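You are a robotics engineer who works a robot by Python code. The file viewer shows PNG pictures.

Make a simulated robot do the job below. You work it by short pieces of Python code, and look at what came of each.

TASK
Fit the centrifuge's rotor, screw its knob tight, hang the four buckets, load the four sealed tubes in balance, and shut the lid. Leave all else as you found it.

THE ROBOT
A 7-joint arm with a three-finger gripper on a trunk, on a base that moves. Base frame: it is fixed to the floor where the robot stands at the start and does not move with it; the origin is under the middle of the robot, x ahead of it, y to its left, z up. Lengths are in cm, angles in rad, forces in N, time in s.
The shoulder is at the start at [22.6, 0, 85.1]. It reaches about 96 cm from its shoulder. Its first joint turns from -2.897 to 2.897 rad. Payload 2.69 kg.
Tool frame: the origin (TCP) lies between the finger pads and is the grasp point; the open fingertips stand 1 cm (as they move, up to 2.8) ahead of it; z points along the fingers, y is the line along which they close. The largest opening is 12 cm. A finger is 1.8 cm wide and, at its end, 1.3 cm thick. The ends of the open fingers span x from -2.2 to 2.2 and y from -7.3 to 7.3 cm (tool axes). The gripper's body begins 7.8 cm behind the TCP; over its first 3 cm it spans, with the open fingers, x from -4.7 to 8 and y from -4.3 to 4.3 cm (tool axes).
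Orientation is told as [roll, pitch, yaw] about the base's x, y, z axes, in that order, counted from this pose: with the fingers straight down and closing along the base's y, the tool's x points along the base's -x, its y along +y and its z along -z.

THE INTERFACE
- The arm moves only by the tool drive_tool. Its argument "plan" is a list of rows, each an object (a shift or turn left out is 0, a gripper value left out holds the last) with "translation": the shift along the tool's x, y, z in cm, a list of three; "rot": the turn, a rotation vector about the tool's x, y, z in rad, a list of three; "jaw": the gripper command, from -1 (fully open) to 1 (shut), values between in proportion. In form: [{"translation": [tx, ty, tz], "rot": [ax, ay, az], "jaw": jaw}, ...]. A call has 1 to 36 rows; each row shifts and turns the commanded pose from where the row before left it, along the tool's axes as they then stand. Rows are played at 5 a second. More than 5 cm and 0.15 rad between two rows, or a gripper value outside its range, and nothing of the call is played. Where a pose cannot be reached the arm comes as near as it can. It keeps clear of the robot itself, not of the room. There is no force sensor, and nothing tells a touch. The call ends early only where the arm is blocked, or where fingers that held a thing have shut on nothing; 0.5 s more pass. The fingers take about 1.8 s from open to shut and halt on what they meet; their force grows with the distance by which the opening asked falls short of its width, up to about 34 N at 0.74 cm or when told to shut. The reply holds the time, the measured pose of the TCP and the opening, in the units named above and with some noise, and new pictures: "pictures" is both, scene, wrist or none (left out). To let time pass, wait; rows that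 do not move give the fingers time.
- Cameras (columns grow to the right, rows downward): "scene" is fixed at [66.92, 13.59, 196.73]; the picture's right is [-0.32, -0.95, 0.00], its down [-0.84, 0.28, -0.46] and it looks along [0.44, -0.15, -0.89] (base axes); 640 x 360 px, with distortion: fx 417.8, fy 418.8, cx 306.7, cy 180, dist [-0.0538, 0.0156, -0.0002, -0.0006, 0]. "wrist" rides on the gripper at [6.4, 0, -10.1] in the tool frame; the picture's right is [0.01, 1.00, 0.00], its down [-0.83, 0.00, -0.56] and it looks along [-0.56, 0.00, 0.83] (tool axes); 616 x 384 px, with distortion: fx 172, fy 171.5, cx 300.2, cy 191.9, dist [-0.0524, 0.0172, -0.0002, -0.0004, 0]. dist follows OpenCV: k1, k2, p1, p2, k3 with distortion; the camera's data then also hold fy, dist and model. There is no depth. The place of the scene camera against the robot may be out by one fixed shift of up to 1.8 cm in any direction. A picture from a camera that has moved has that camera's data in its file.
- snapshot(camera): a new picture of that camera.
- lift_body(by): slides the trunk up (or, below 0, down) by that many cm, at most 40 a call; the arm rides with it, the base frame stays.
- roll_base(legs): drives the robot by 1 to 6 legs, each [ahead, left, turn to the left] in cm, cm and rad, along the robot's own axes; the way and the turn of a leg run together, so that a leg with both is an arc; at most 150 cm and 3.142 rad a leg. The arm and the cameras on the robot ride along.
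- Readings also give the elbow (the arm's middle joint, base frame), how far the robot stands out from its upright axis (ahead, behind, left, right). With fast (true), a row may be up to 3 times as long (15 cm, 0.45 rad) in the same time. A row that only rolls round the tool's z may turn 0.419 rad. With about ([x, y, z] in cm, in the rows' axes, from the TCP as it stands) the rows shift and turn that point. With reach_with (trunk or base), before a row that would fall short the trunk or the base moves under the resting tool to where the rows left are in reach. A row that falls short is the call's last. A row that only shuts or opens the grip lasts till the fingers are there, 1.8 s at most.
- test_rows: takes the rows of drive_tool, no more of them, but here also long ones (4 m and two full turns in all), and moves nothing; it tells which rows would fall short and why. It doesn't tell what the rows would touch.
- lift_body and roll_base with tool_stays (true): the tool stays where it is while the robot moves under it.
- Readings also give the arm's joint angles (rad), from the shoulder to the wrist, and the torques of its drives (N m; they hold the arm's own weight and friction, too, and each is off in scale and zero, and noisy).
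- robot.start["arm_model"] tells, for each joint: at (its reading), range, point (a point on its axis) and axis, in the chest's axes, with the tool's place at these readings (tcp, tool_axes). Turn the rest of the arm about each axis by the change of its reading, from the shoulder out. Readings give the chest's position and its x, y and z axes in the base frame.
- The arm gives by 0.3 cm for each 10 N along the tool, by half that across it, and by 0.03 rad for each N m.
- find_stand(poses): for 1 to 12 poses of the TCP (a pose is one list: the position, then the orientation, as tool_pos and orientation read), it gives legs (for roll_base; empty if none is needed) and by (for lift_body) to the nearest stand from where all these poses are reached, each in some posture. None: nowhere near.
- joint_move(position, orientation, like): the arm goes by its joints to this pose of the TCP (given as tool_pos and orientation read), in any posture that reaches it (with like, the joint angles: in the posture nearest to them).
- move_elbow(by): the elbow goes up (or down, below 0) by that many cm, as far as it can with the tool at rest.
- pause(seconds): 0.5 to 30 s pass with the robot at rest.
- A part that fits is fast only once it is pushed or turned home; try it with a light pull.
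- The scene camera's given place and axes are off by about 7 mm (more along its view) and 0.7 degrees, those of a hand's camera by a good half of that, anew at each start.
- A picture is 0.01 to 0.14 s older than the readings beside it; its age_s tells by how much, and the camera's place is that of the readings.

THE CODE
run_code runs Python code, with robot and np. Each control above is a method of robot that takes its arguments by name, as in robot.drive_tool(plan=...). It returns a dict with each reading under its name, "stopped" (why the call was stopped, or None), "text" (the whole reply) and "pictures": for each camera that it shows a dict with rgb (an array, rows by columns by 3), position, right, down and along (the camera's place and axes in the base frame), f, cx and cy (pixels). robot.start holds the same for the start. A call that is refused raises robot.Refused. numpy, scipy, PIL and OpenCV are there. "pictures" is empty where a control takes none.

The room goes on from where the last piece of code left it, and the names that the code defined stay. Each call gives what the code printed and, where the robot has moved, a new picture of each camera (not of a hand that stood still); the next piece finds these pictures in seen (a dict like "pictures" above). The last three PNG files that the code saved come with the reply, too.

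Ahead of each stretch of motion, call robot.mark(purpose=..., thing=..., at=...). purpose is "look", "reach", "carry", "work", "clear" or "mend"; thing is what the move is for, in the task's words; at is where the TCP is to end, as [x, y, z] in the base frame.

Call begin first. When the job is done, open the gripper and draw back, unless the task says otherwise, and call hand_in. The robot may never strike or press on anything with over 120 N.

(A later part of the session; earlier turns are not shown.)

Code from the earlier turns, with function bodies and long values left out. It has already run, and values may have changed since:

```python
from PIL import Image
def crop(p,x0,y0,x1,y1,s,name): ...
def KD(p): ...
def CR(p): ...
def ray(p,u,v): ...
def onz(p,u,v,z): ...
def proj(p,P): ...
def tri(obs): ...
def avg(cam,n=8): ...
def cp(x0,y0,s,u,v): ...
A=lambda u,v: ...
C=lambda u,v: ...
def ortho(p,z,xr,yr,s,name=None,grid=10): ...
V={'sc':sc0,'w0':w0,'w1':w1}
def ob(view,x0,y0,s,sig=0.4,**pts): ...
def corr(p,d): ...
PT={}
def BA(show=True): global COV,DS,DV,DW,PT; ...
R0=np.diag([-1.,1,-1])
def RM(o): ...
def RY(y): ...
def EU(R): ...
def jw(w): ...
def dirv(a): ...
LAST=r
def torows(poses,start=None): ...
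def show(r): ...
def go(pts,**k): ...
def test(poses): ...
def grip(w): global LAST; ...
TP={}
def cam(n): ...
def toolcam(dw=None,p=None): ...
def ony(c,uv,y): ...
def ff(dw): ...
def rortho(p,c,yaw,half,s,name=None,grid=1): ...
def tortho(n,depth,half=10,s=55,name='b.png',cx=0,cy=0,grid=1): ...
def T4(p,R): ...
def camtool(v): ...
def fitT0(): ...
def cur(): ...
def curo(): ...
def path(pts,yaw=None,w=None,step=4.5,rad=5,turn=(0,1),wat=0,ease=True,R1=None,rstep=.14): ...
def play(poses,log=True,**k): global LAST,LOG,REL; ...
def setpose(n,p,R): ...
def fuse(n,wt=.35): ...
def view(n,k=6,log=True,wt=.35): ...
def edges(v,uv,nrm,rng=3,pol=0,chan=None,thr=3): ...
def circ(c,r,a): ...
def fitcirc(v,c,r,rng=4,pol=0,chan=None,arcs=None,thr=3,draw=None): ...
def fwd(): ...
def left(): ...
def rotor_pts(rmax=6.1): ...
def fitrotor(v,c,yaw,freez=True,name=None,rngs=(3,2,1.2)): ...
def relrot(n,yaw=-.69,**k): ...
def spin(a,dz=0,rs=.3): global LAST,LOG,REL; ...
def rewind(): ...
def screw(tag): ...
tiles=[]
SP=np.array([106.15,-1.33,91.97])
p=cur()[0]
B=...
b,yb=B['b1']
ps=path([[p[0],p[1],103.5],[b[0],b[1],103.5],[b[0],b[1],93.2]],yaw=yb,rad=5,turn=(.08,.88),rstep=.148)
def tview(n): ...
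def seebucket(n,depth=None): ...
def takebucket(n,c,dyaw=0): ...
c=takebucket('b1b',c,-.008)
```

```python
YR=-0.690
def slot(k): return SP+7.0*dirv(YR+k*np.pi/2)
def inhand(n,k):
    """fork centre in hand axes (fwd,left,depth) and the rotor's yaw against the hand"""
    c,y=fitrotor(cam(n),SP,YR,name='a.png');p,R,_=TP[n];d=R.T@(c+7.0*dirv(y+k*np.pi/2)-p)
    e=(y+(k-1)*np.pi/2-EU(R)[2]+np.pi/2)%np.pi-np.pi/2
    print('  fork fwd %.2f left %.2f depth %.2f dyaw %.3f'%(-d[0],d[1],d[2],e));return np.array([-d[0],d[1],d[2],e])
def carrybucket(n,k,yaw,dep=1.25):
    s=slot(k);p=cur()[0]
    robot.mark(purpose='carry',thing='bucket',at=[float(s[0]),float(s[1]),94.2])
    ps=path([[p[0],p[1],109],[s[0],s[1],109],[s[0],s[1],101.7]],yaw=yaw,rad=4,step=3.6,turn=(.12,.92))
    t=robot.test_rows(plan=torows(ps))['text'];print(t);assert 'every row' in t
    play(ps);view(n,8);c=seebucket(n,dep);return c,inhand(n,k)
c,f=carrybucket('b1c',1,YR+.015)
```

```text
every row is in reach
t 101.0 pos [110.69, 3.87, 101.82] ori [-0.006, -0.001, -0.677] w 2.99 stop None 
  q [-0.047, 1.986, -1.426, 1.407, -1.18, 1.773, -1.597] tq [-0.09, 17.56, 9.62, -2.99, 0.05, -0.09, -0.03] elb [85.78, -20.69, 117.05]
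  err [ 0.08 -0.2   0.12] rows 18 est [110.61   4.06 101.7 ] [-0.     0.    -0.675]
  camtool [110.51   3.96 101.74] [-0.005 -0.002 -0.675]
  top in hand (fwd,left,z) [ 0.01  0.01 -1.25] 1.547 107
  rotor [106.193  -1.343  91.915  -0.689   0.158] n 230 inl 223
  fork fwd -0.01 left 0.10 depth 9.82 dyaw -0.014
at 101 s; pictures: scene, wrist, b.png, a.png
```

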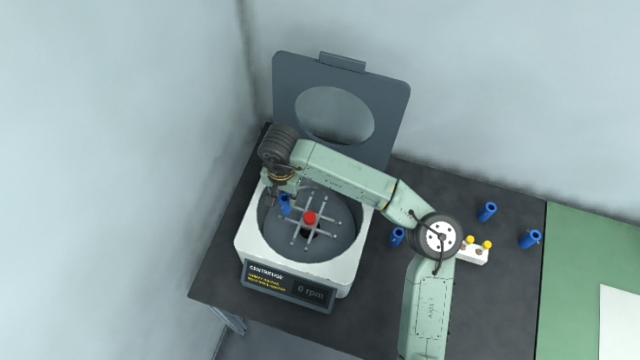

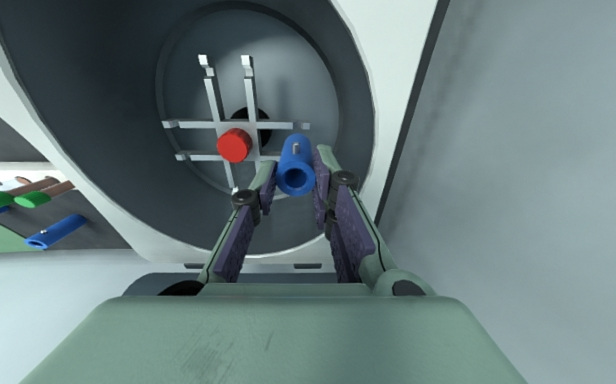

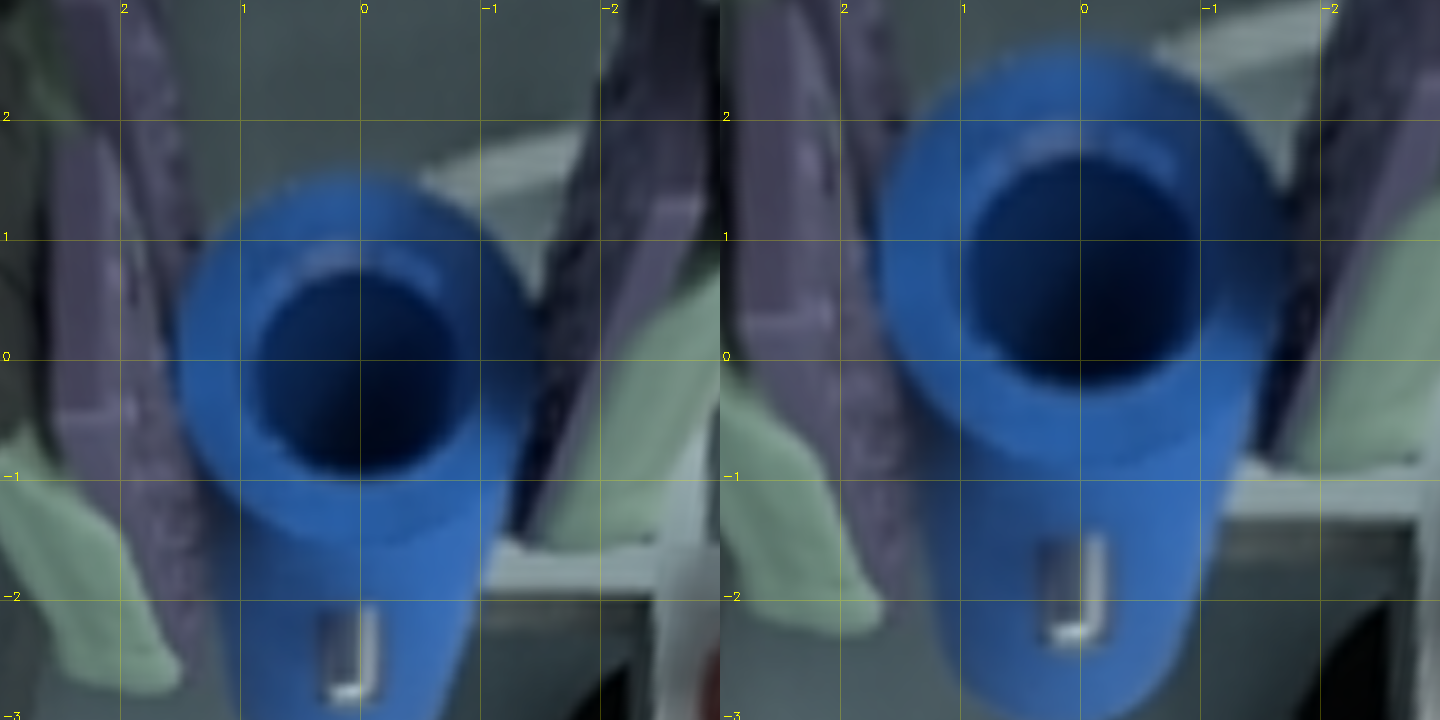

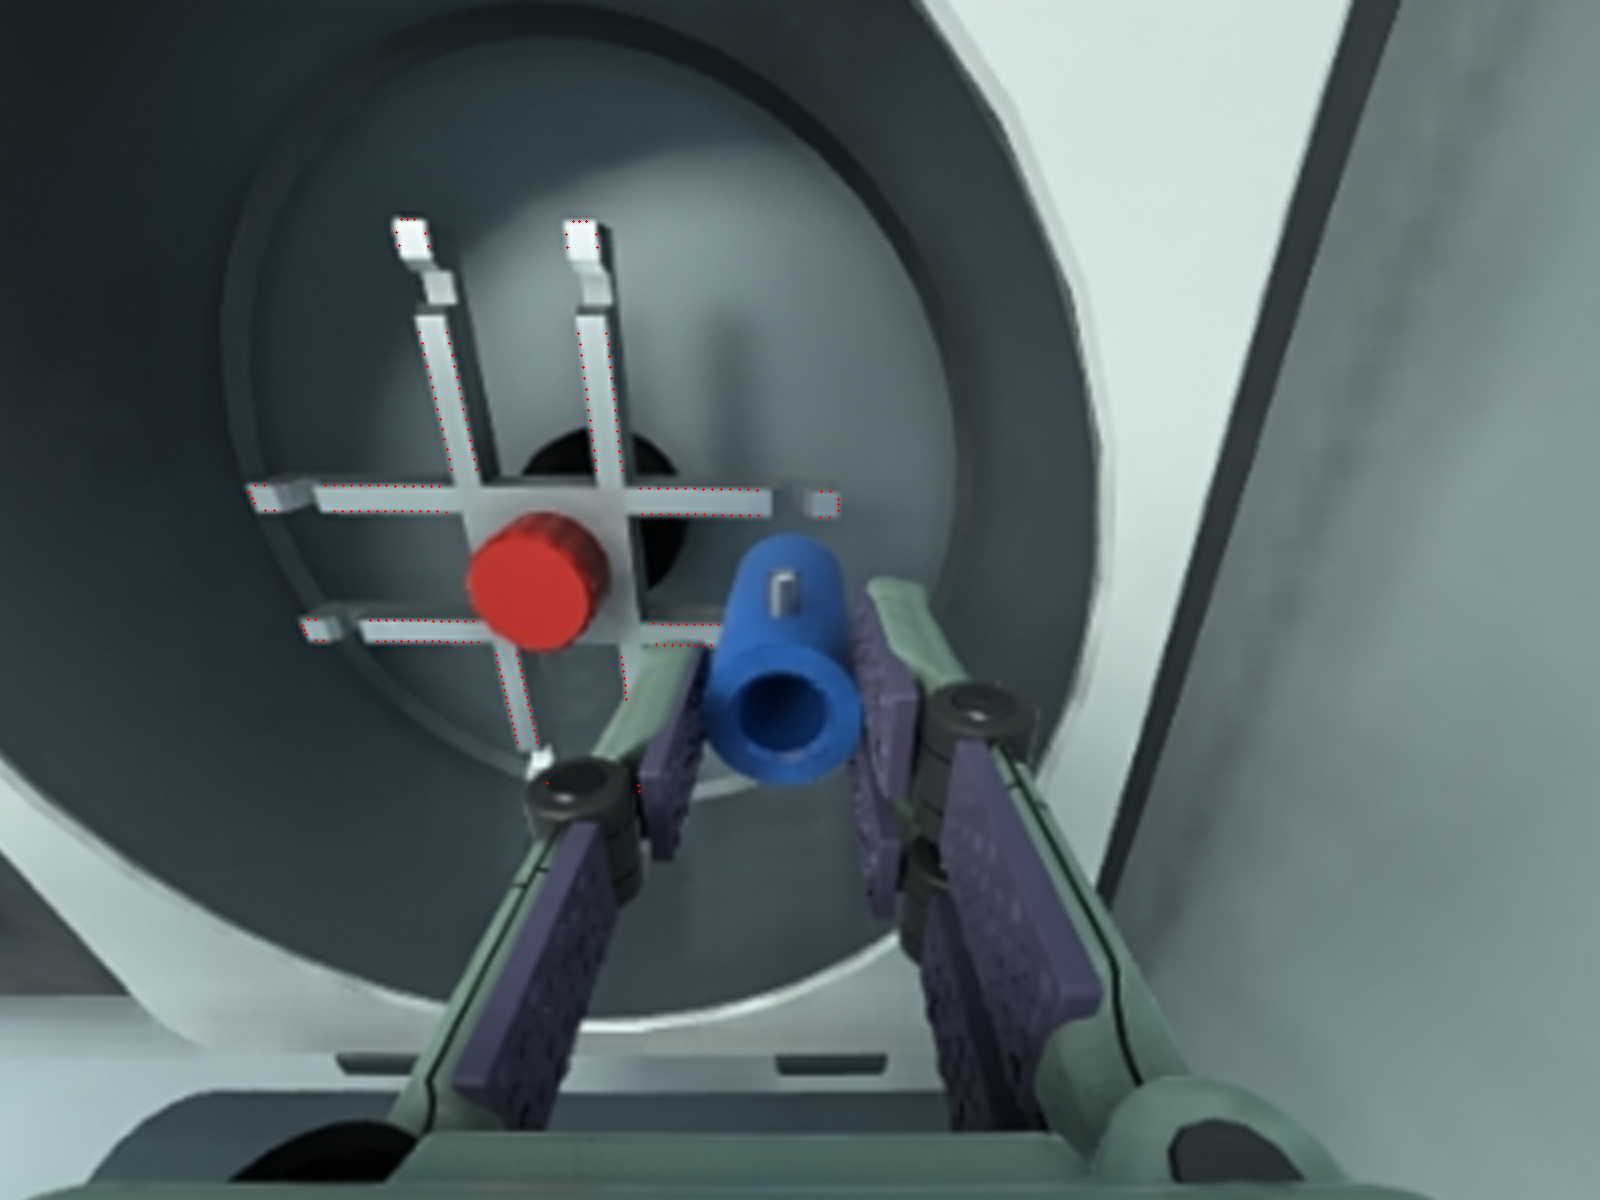

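```python
p=cur()[0]+(f[0]-.05)*fwd()+(f[1]-.01)*left();z0=p[2]-f[2]
go([[p[0],p[1],p[2]-.5],[p[0],p[1],z0+7.9]],step=1,rad=.3)
view('b1d',4);c=seebucket('b1d',1.25);f=inhand('b1d',1)
if abs(f[2]-7.9)<.2 and abs(c[0])<.07:
    p=cur()[0]+(f[0]-.03)*fwd()+(f[1]-.01)*left()
    go([[p[0],p[1],z0+3.4]],step=1.3)
    view('b1e',6);c=seebucket('b1e',1.25);f=inhand('b1e',1)
```

```text
t 102.0 pos [110.73, 4.17, 99.71] ori [-0.006, -0.001, -0.677] w 2.99 stop None 
  q [-0.04, 1.96, -1.443, 1.438, -1.199, 1.744, -1.583] tq [-0.05, 17.46, 9.69, -2.69, 0.05, -0.14, 0.02] elb [86.0, -20.91, 116.32]
  err [ 0.11  0.01 -0.08] rows 3 est [110.62   4.16  99.78] [-0.     0.    -0.675]
  camtool [110.62   4.04  99.75] [-0.005 -0.002 -0.674]
  top in hand (fwd,left,z) [ 0.05 -0.01 -1.25] 1.579 109
  rotor [106.155  -1.362  91.947  -0.69    0.146] n 229 inl 222
  fork fwd 0.03 left -0.07 depth 7.81 dyaw -0.015
t 103.2 pos [110.72, 4.12, 95.19] ori [-0.006, -0.001, -0.677] w 2.99 stop None 
  q [-0.023, 1.911, -1.497, 1.508, -1.236, 1.665, -1.56] tq [0.14, 17.49, 10.33, -2.25, 0.05, -0.12, 0.0] elb [86.1, -21.75, 114.47]
  err [ 0.14  0.03 -0.1 ] rows 4 est [110.58   4.09  95.28] [-0.    -0.    -0.675]
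  camtool [110.68   4.09  95.2 ] [-0.005 -0.003 -0.675]
  top in hand (fwd,left,z) [-0.04  0.02 -1.25] 1.507 105
  rotor [106.103  -1.39   91.996  -0.69    0.151] n 215 inl 206
  fork fwd -0.00 left -0.10 depth 3.25 dyaw -0.014
at 103 s; pictures: scene, wrist, b.png, a.png
```

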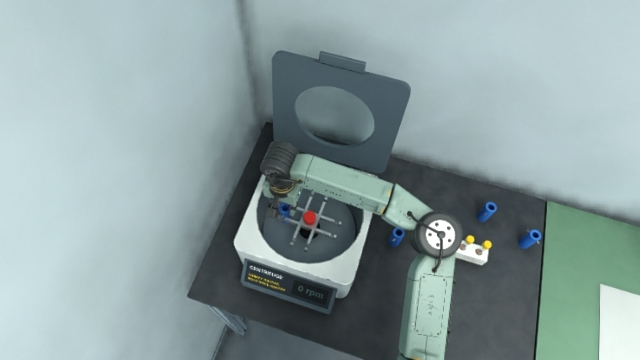

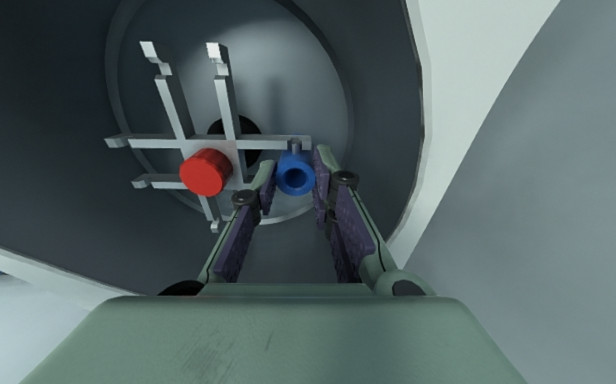

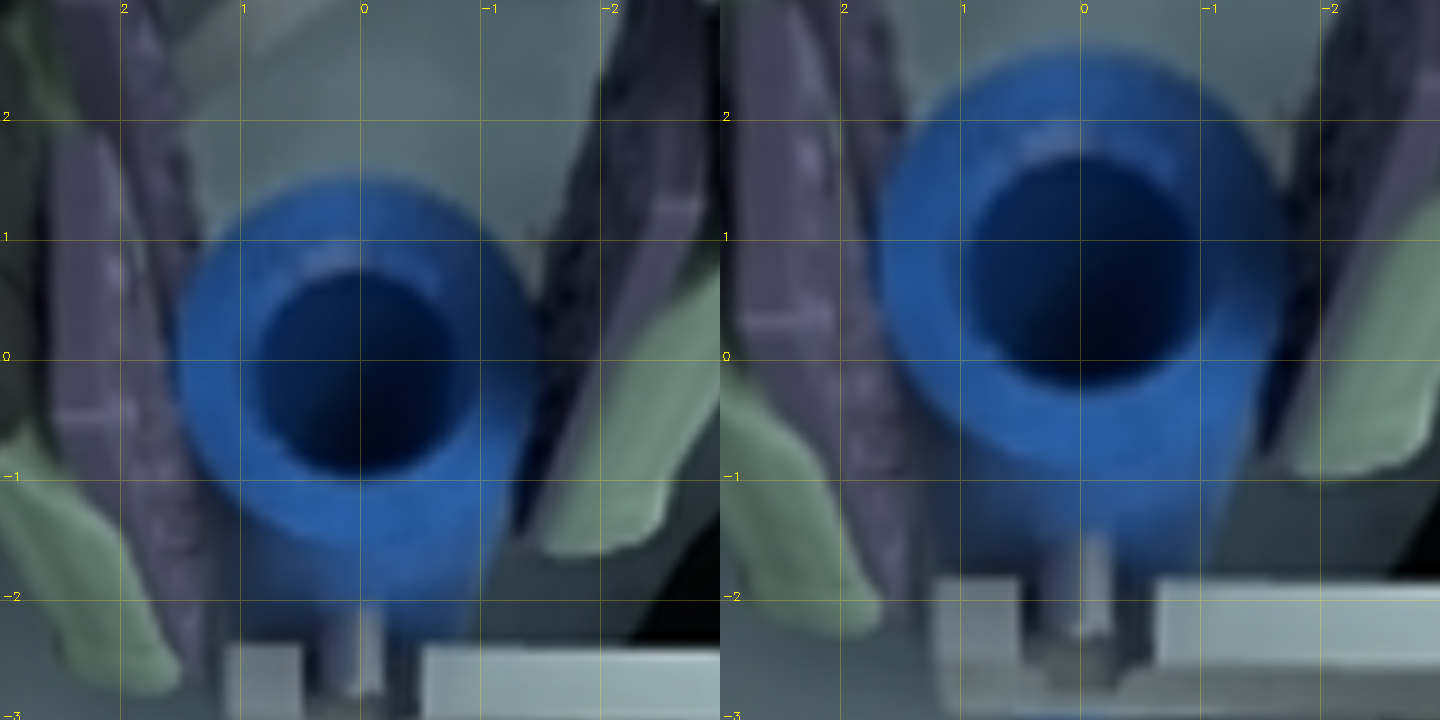

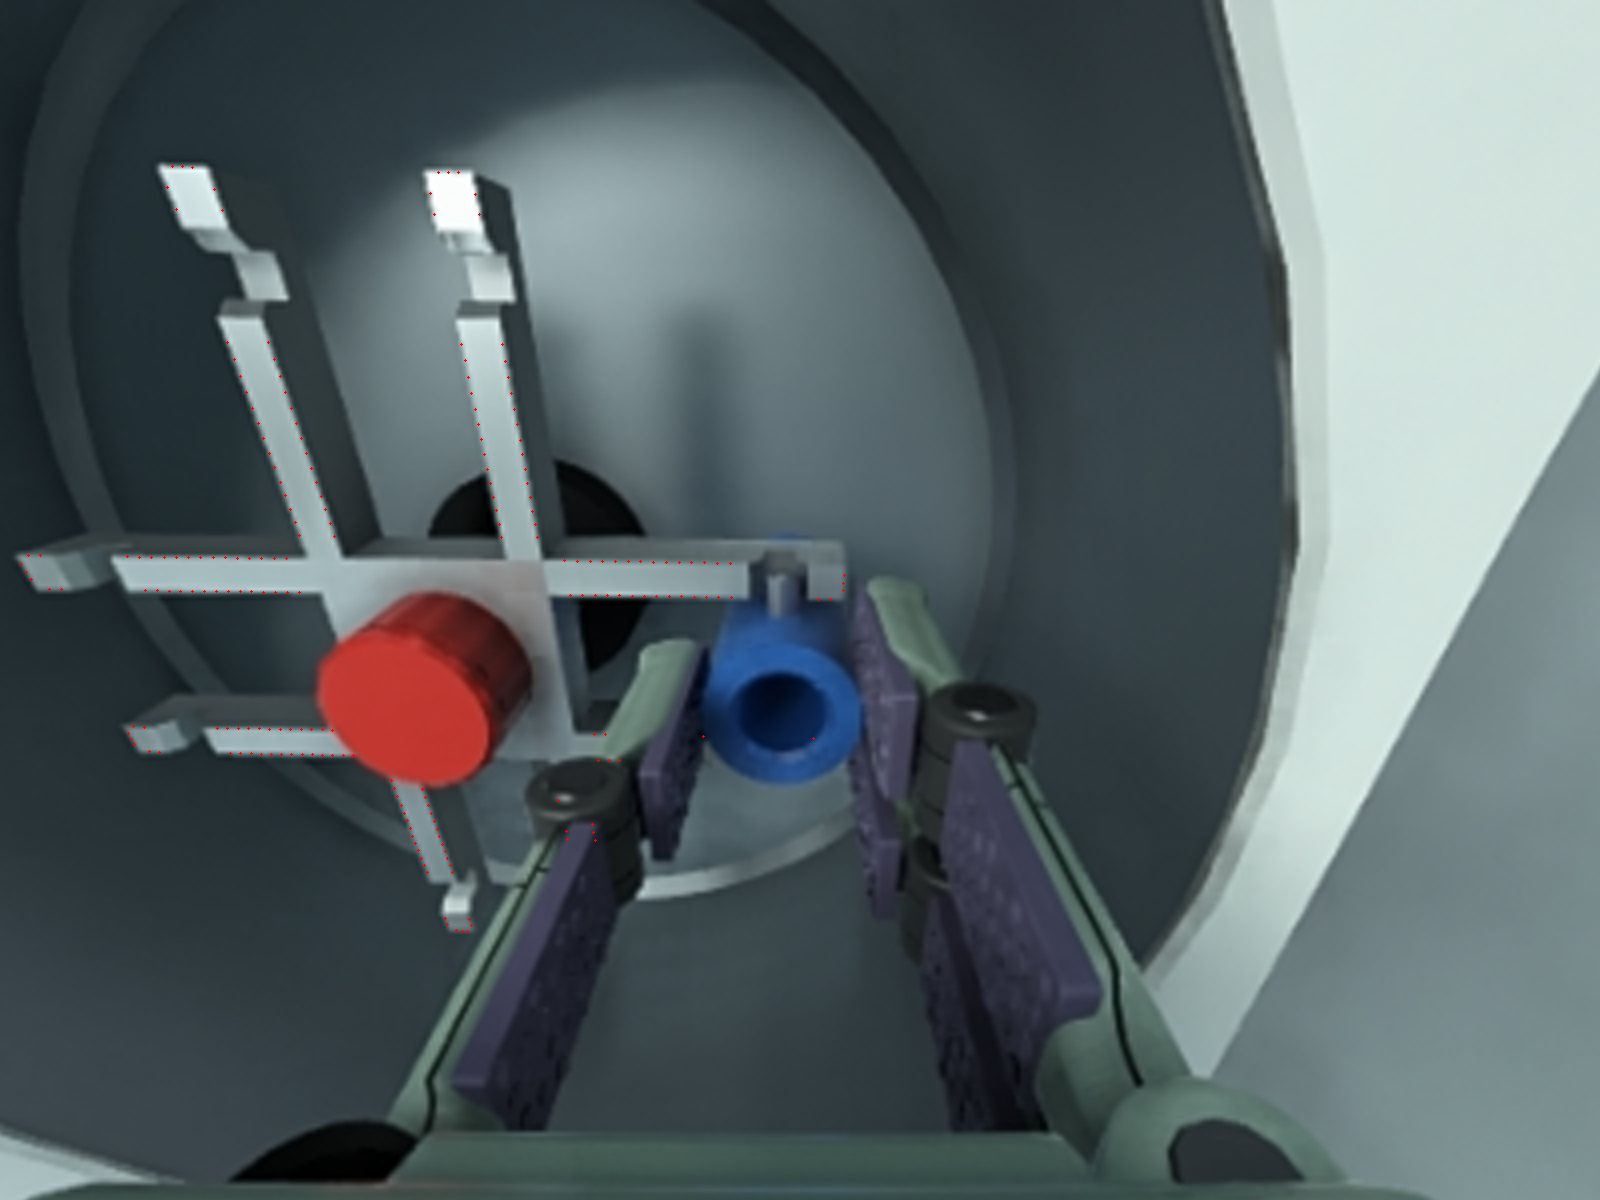

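```python
p=cur()[0]+(f[1]*.8)*left();p[2]-=f[2]-2.15
go([p],step=.4)
view('b1f',6,log=False);c=seebucket('b1f',1.25);f=inhand('b1f',1)
```

```text
t 104.1 pos [110.54, 4.15, 94.28] ori [-0.006, -0.001, -0.675] w 2.99 stop None 
  q [-0.017, 1.901, -1.504, 1.527, -1.246, 1.651, -1.553] tq [0.65, 16.56, 9.84, -2.66, 0.02, -0.07, -0.07] elb [86.04, -22.21, 113.94]
  err [0.   0.12 0.11] rows 3 est [110.54   4.03  94.18] [-0.    -0.    -0.675]
  camtool [110.55   4.01  94.16] [-0.007 -0.001 -0.674]
  top in hand (fwd,left,z) [-0.02  0.02 -1.25] 1.526 146
  rotor [106.182  -1.368  91.936  -0.687   0.192] n 210 inl 195
  fork fwd 0.07 left 0.06 depth 2.25 dyaw -0.012
at 104 s; pictures: scene, wrist, b.png, a.png
```

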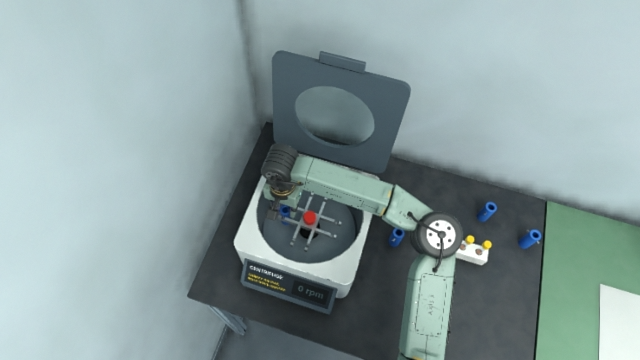

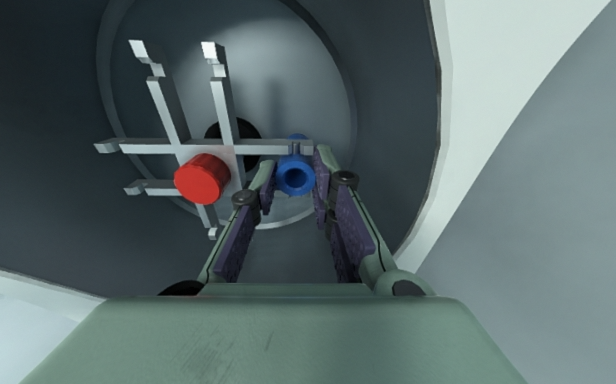

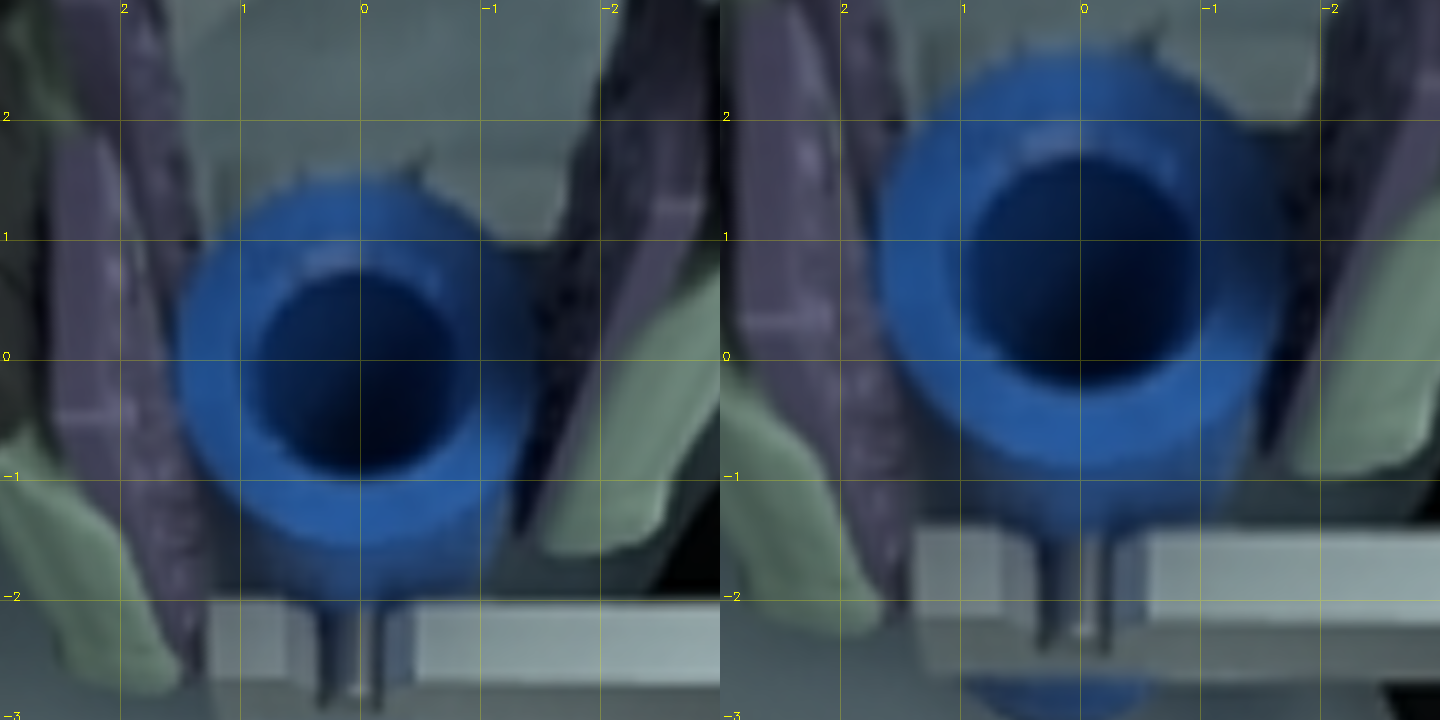

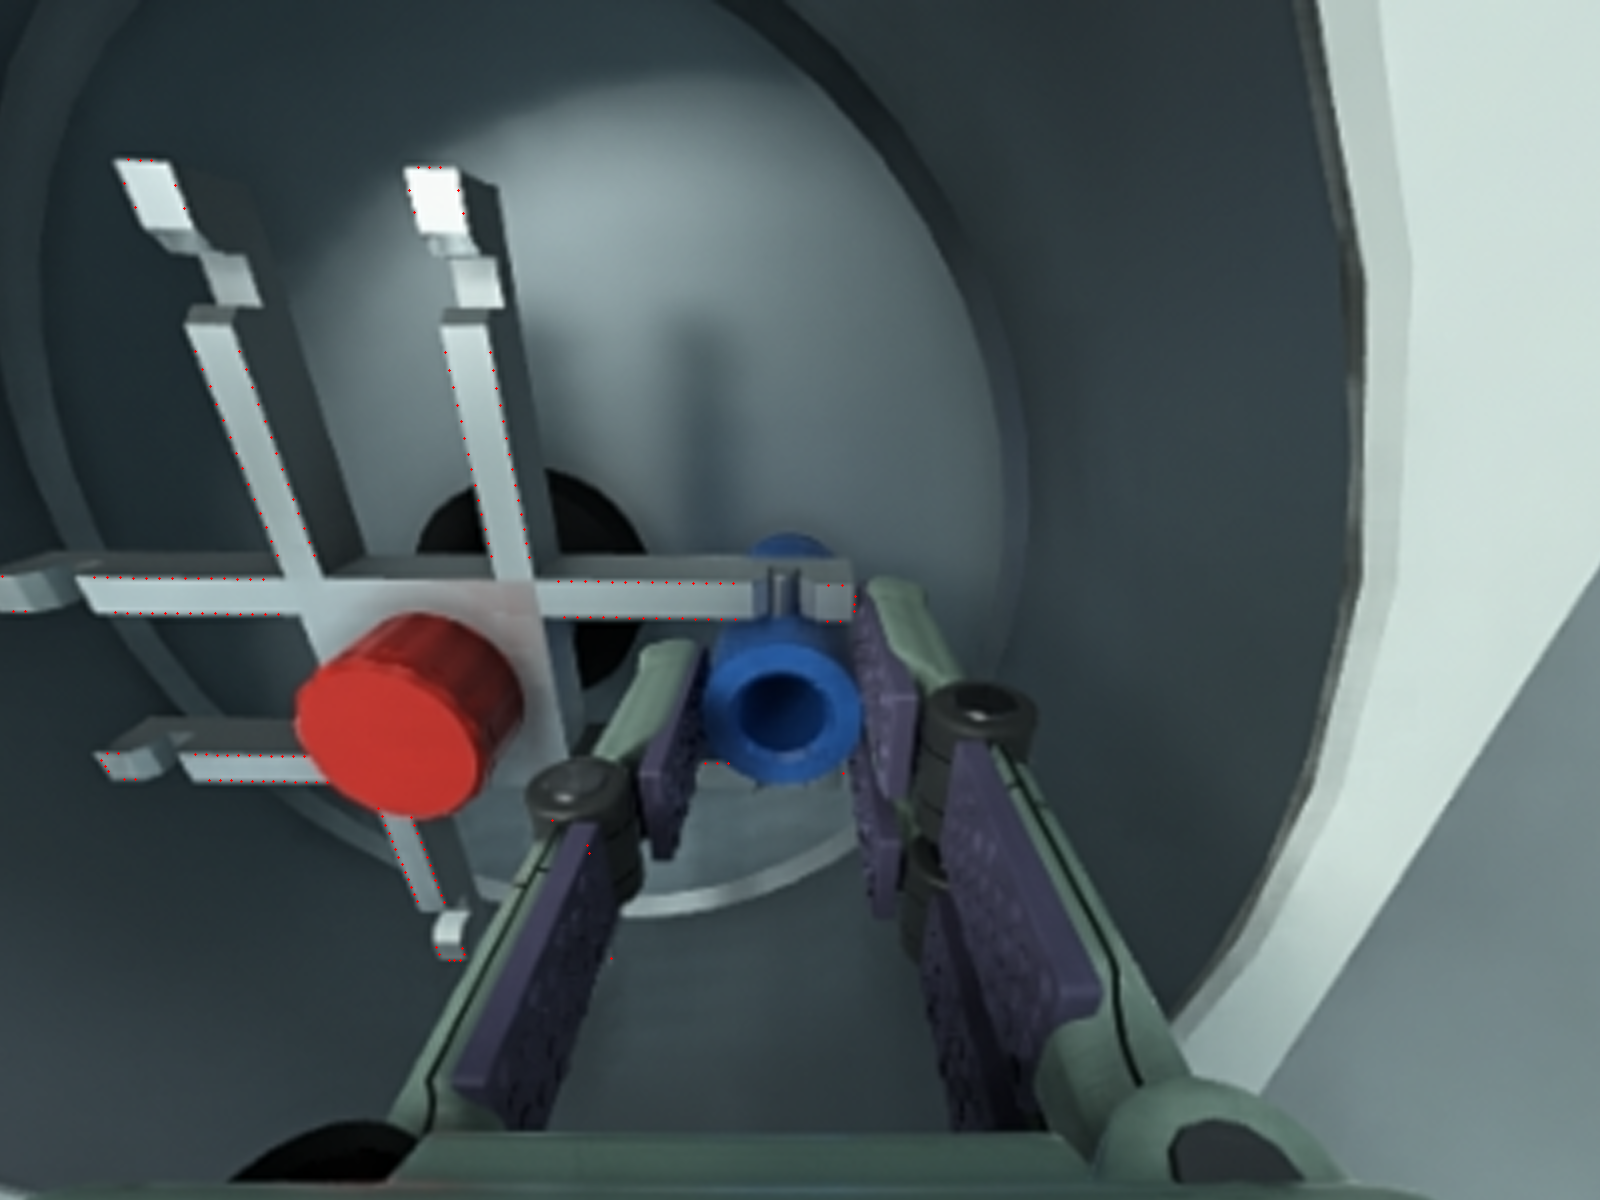

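```python
def release(n,k,thing='bucket',w=4.4):
    p=cur()[0];robot.mark(purpose='clear',thing=thing,at=[float(p[0]),float(p[1]),103.0])
    grip(w);view(n,4);crop(V[n],200,80,400,240,5,'c.png')
def tobucket(name,yaw=None):
    b,yb=B[name];p=cur()[0]
    robot.mark(purpose='reach',thing='bucket',at=[float(b[0]),float(b[1]),90.75])
    ps=path([[p[0],p[1],103.8],[b[0],b[1],103.8],[b[0],b[1],93.2]],yaw=yb,rad=4.5,turn=(.1,.88),rstep=.148)
    t=robot.test_rows(plan=torows(ps))['text'];print(t);assert 'every row' in t
    play(ps);view(name+'a');return seebucket(name+'a')
release('b1g',1)
c=tobucket('b2')
```

```text
t 104.9 pos [110.54, 4.14, 94.27] ori [-0.006, -0.001, -0.675] w 4.38 stop None 
  q [-0.017, 1.899, -1.504, 1.527, -1.246, 1.651, -1.553] tq [-0.38, 17.63, 9.76, -2.4, 0.09, -0.11, 0.01] elb [86.04, -22.21, 113.94]
  camtool [110.55   4.    94.16] [-0.006 -0.001 -0.674]
every row is in reach
t 108.2 pos [95.45, -23.48, 93.39] ori [0.001, 0.003, -1.022] w 4.38 stop None 
  q [0.822, 1.799, -1.325, 1.972, -1.258, 1.7, -1.576] tq [0.29, 13.69, 9.89, -2.56, 0.17, -0.1, -0.06] elb [63.25, -38.95, 111.03]
  err [-0.12 -0.02  0.19] rows 14 est [ 95.57 -23.46  93.2 ] [ 0.    0.   -1.02]
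  camtool [ 95.39 -23.43  93.21] [ 0.001  0.004 -1.02 ]
  top in hand (fwd,left,z) [ 0.18  0.18 -3.74] 1.55 171
at 108 s; pictures: scene, wrist, c.png, b.png
```

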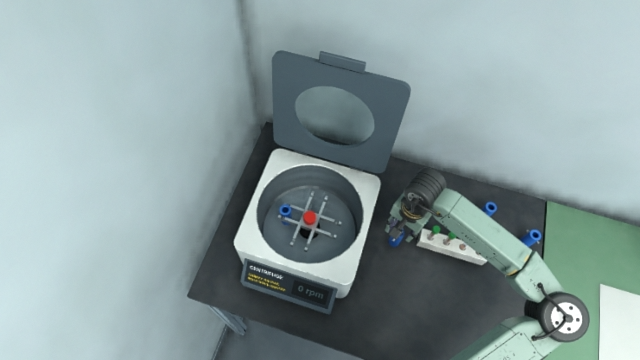

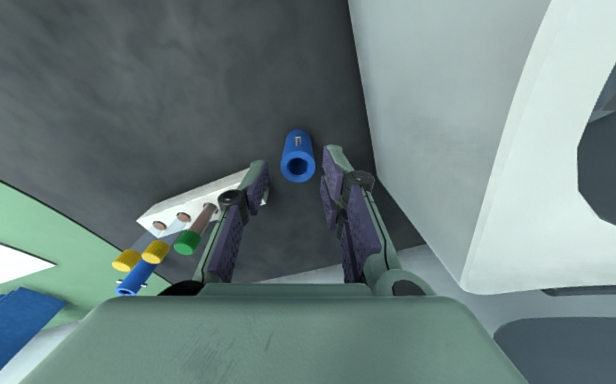

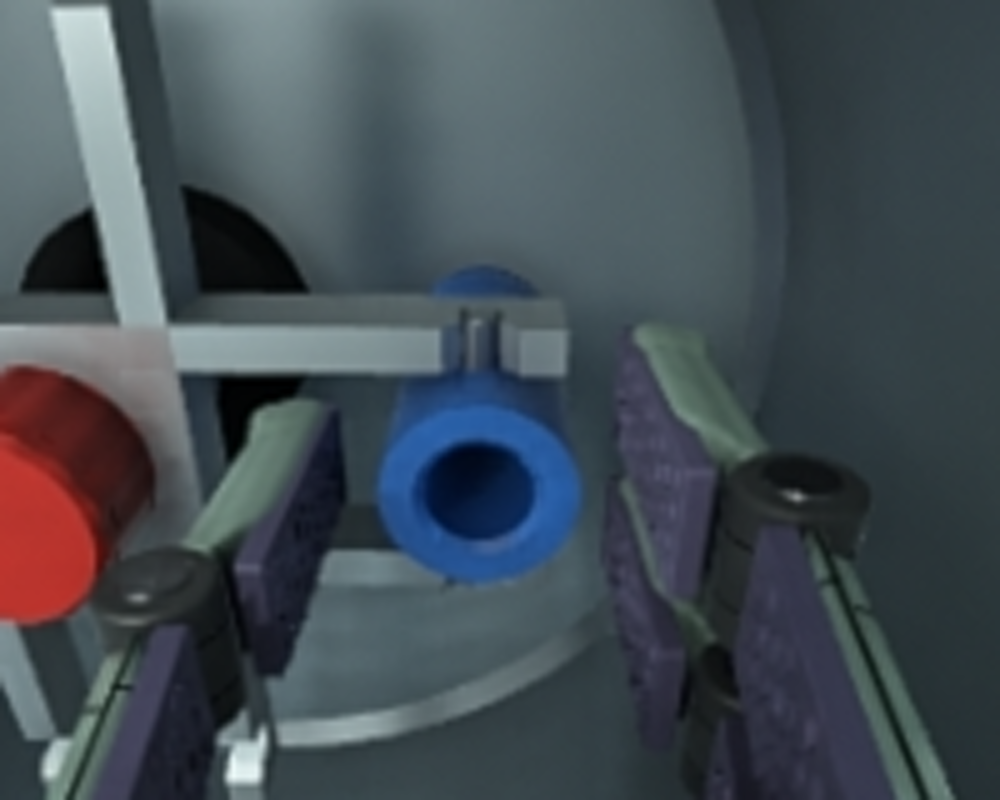

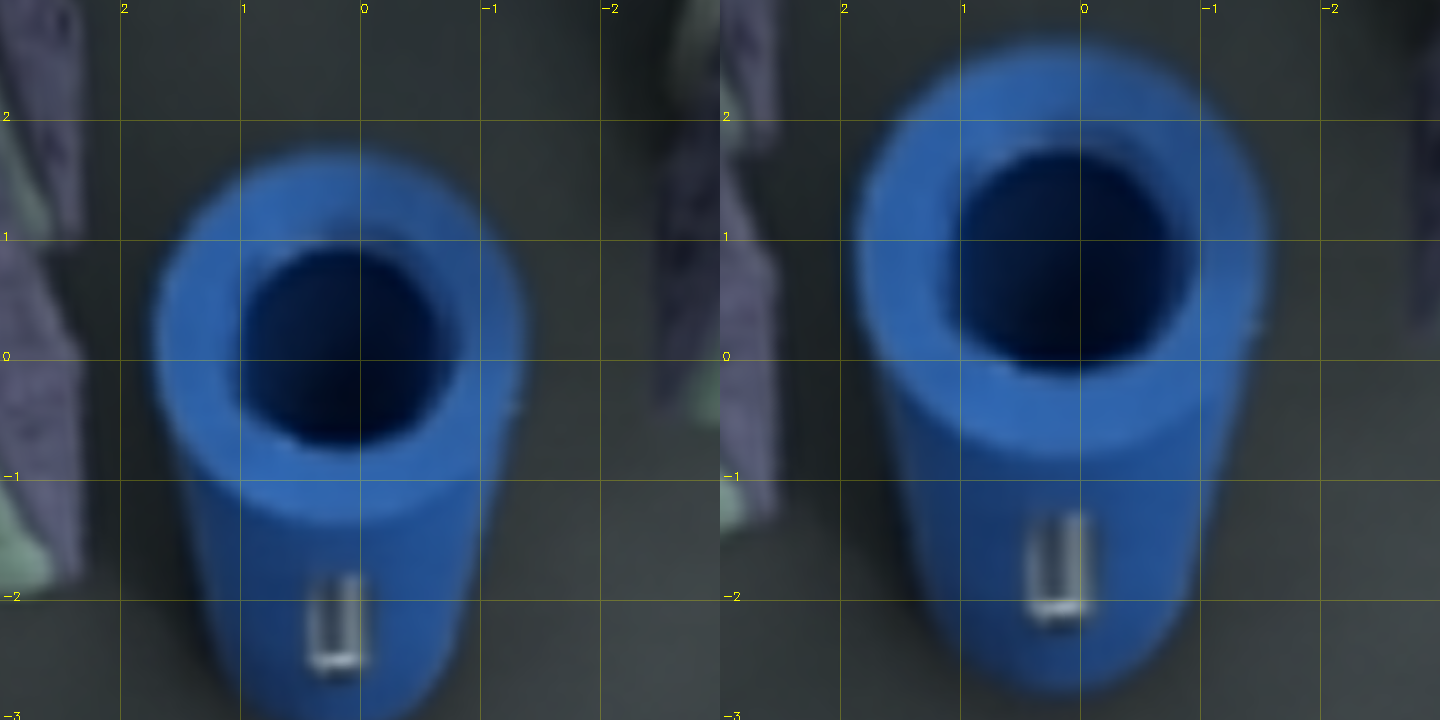

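```python
c=takebucket('b2b',c,-.01)
assert 2.9<LAST['gripper_width']<3.1 and abs(c[0])<.15
c,f=carrybucket('b2c',0,YR-np.pi/2+.01,dep=-c[2])
```

```text
t 109.2 pos [95.69, -23.57, 90.81] ori [0.0, 0.003, -1.03] w 4.13 stop None 
  q [0.82, 1.77, -1.372, 1.993, -1.304, 1.665, -1.56] tq [-0.56, 13.42, 9.57, -2.03, 0.0, -0.15, 0.04] elb [63.58, -39.54, 109.9]
  err [-0.1  -0.08  0.06] rows 3 est [ 95.78 -23.49  90.75] [-0.    0.   -1.03]
t 110.1 pos [95.67, -23.3, 90.82] ori [0.0, 0.003, -1.03] w 3.0 stop None 
  q [0.819, 1.772, -1.37, 1.991, -1.302, 1.667, -1.56] tq [-0.1, 14.03, 9.79, -2.37, 0.02, -0.1, 0.01] elb [63.58, -39.54, 109.9]
  camtool [ 95.58 -23.48  90.85] [ 0.001  0.004 -1.029]
  top in hand (fwd,left,z) [ 0.12  0.03 -1.28] 1.552 140
every row is in reach
t 113.5 pos [111.52, -5.86, 101.53] ori [0.007, -0.004, -2.256] w 3.0 stop None 
  q [0.133, 2.014, -1.466, 1.405, -1.15, 1.738, -0.211] tq [0.35, 17.88, 9.54, -3.38, 0.01, -0.12, -0.01] elb [81.83, -24.99, 117.92]
  err [-0.03 -0.07 -0.17] rows 15 est [111.55  -5.79 101.7 ] [ 0.    -0.    -2.251]
  camtool [111.42  -5.66 101.56] [ 0.004 -0.003 -2.254]
  top in hand (fwd,left,z) [ 0.12  0.04 -1.28] 1.556 145
  rotor [106.089  -1.366  91.938  -0.688   0.236] n 223 inl 204
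  fork fwd 0.02 left -0.03 depth 9.70 dyaw -0.005
at 114 s; pictures: scene, wrist, b.png, a.png
```

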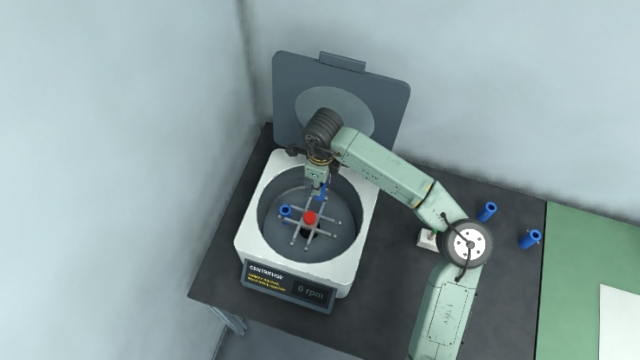

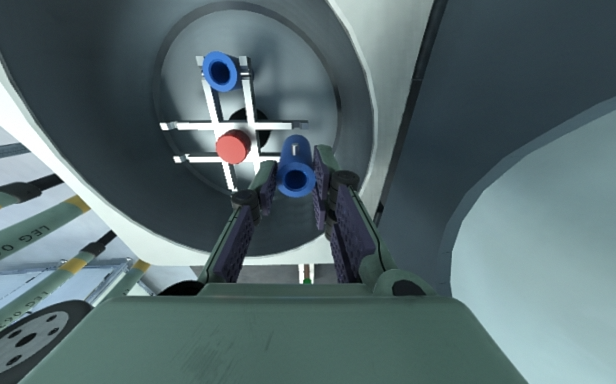

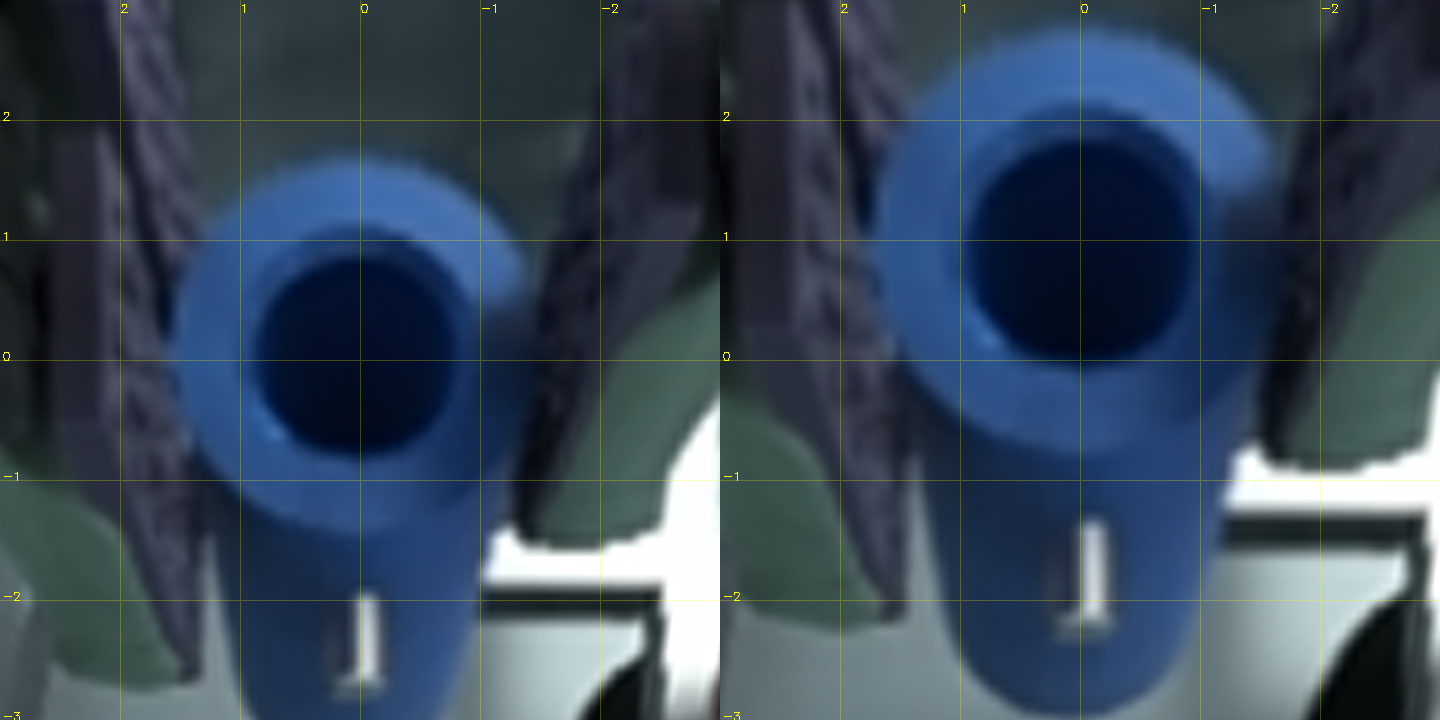

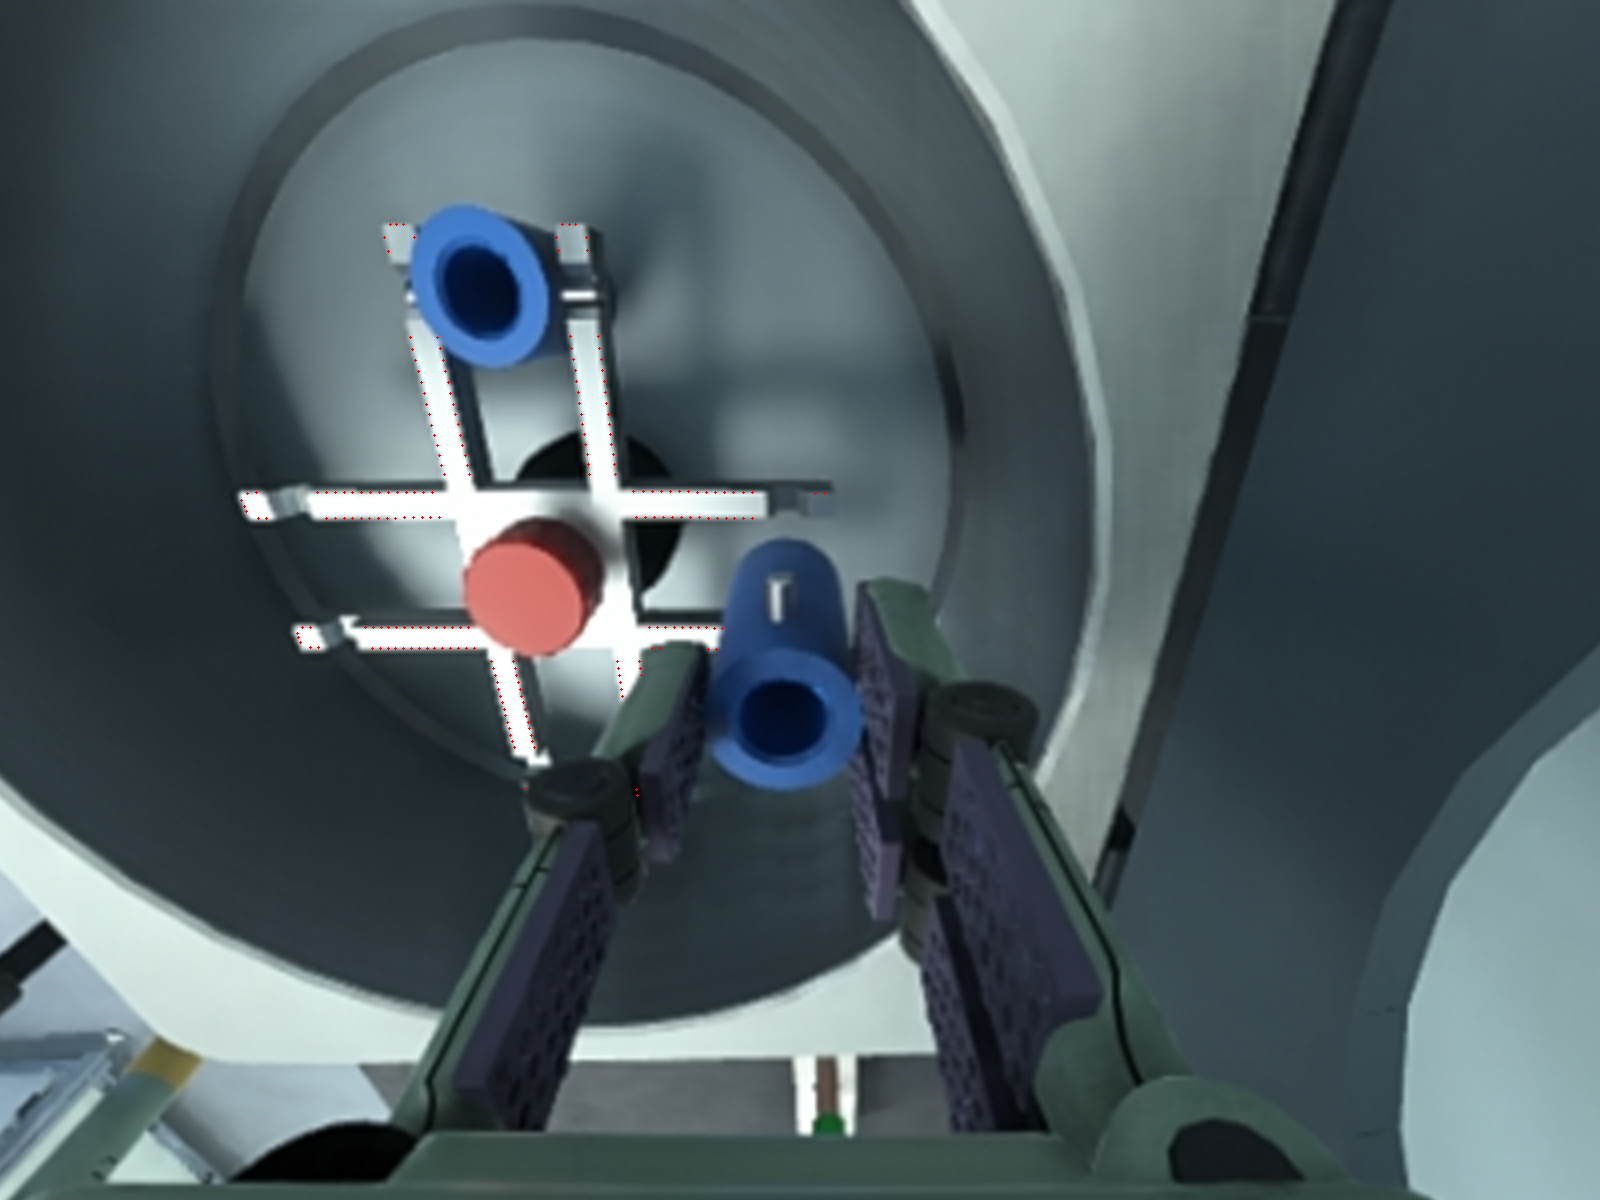

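```python
def lowerbucket(n,k,c,f,pin=0.):
    dep=-c[2]
    p=cur()[0]+(f[0]-c[0]-.03)*fwd()+(f[1]-c[1])*.7*left();z0=p[2]-f[2]
    go([[p[0],p[1],p[2]-.5],[p[0],p[1],z0+7.9]],step=1,rad=.3,yaw=curo()[2]+f[3]-pin)
    view(n+'d',4);c2=seebucket(n+'d',dep);f=inhand(n+'d',k)
    assert abs(f[2]-7.9)<.2 and abs(c2[0]-c[0])<.09
    p=cur()[0]+(f[0]-c[0]-.02)*.7*fwd()+(f[1]-c[1])*.7*left()
    go([[p[0],p[1],z0+3.4]],step=1.5)
    view(n+'e',6);seebucket(n+'e',dep);f=inhand(n+'e',k)
    assert abs(f[1]-c[1])<.2
    p=cur()[0]+(f[1]-c[1])*.5*left();p[2]-=f[2]-(dep+.92)
    go([p],step=.45)
    view(n+'f',6,log=False);seebucket(n+'f',dep);return inhand(n+'f',k)
f=lowerbucket('b2',0,c,f,.018)
```

```text
t 114.3 pos [111.57, -5.66, 99.8] ori [0.006, -0.004, -2.273] w 3.0 stop None 
  q [0.14, 1.995, -1.482, 1.438, -1.164, 1.709, -0.18] tq [-0.44, 17.5, 9.56, -3.61, 0.08, -0.04, -0.04] elb [82.08, -25.7, 117.12]
  err [-0.02 -0.01 -0.09] rows 2 est [111.59  -5.65  99.89] [ 0.    -0.    -2.274]
  camtool [111.51  -5.51  99.88] [ 0.003 -0.003 -2.271]
  top in hand (fwd,left,z) [ 0.12  0.03 -1.28] 1.554 148
  rotor [106.207  -1.353  91.977  -0.691   0.282] n 212 inl 183
  fork fwd 0.11 left 0.12 depth 7.89 dyaw 0.011
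t 115.5 pos [111.64, -5.77, 95.34] ori [0.006, -0.004, -2.273] w 3.0 stop None 
  q [0.155, 1.941, -1.525, 1.503, -1.21, 1.639, -0.155] tq [0.11, 17.3, 10.83, -2.91, 0.02, -0.15, -0.01] elb [82.15, -26.39, 115.38]
  err [-0.01 -0.11 -0.05] rows 4 est [111.65  -5.67  95.39] [ 0.    -0.    -2.274]
  camtool [111.65  -5.62  95.32] [ 0.004 -0.003 -2.272]
  top in hand (fwd,left,z) [ 0.13  0.04 -1.28] 1.56 126
  rotor [106.164  -1.338  92.009  -0.692   0.344] n 208 inl 166
  fork fwd 0.15 left 0.00 depth 3.36 dyaw 0.011
t 116.4 pos [111.58, -5.67, 94.39] ori [0.006, -0.004, -2.273] w 3.0 stop None 
  q [0.157, 1.927, -1.538, 1.517, -1.223, 1.623, -0.15] tq [-0.09, 17.55, 10.15, -3.3, -0.02, 0.02, -0.04] elb [82.41, -26.63, 115.04]
  err [-0.06 -0.02  0.16] rows 3 est [111.64  -5.65  94.23] [ 0.    -0.    -2.274]
  camtool [111.57  -5.66  94.32] [ 0.005 -0.002 -2.273]
  top in hand (fwd,left,z) [ 0.1   0.04 -1.28] 1.542 134
  rotor [106.201  -1.329  92.102  -0.688   0.245] n 211 inl 163
  fork fwd 0.09 left 0.06 depth 2.18 dyaw 0.015
at 116 s; pictures: scene, wrist, b.png, a.png
```

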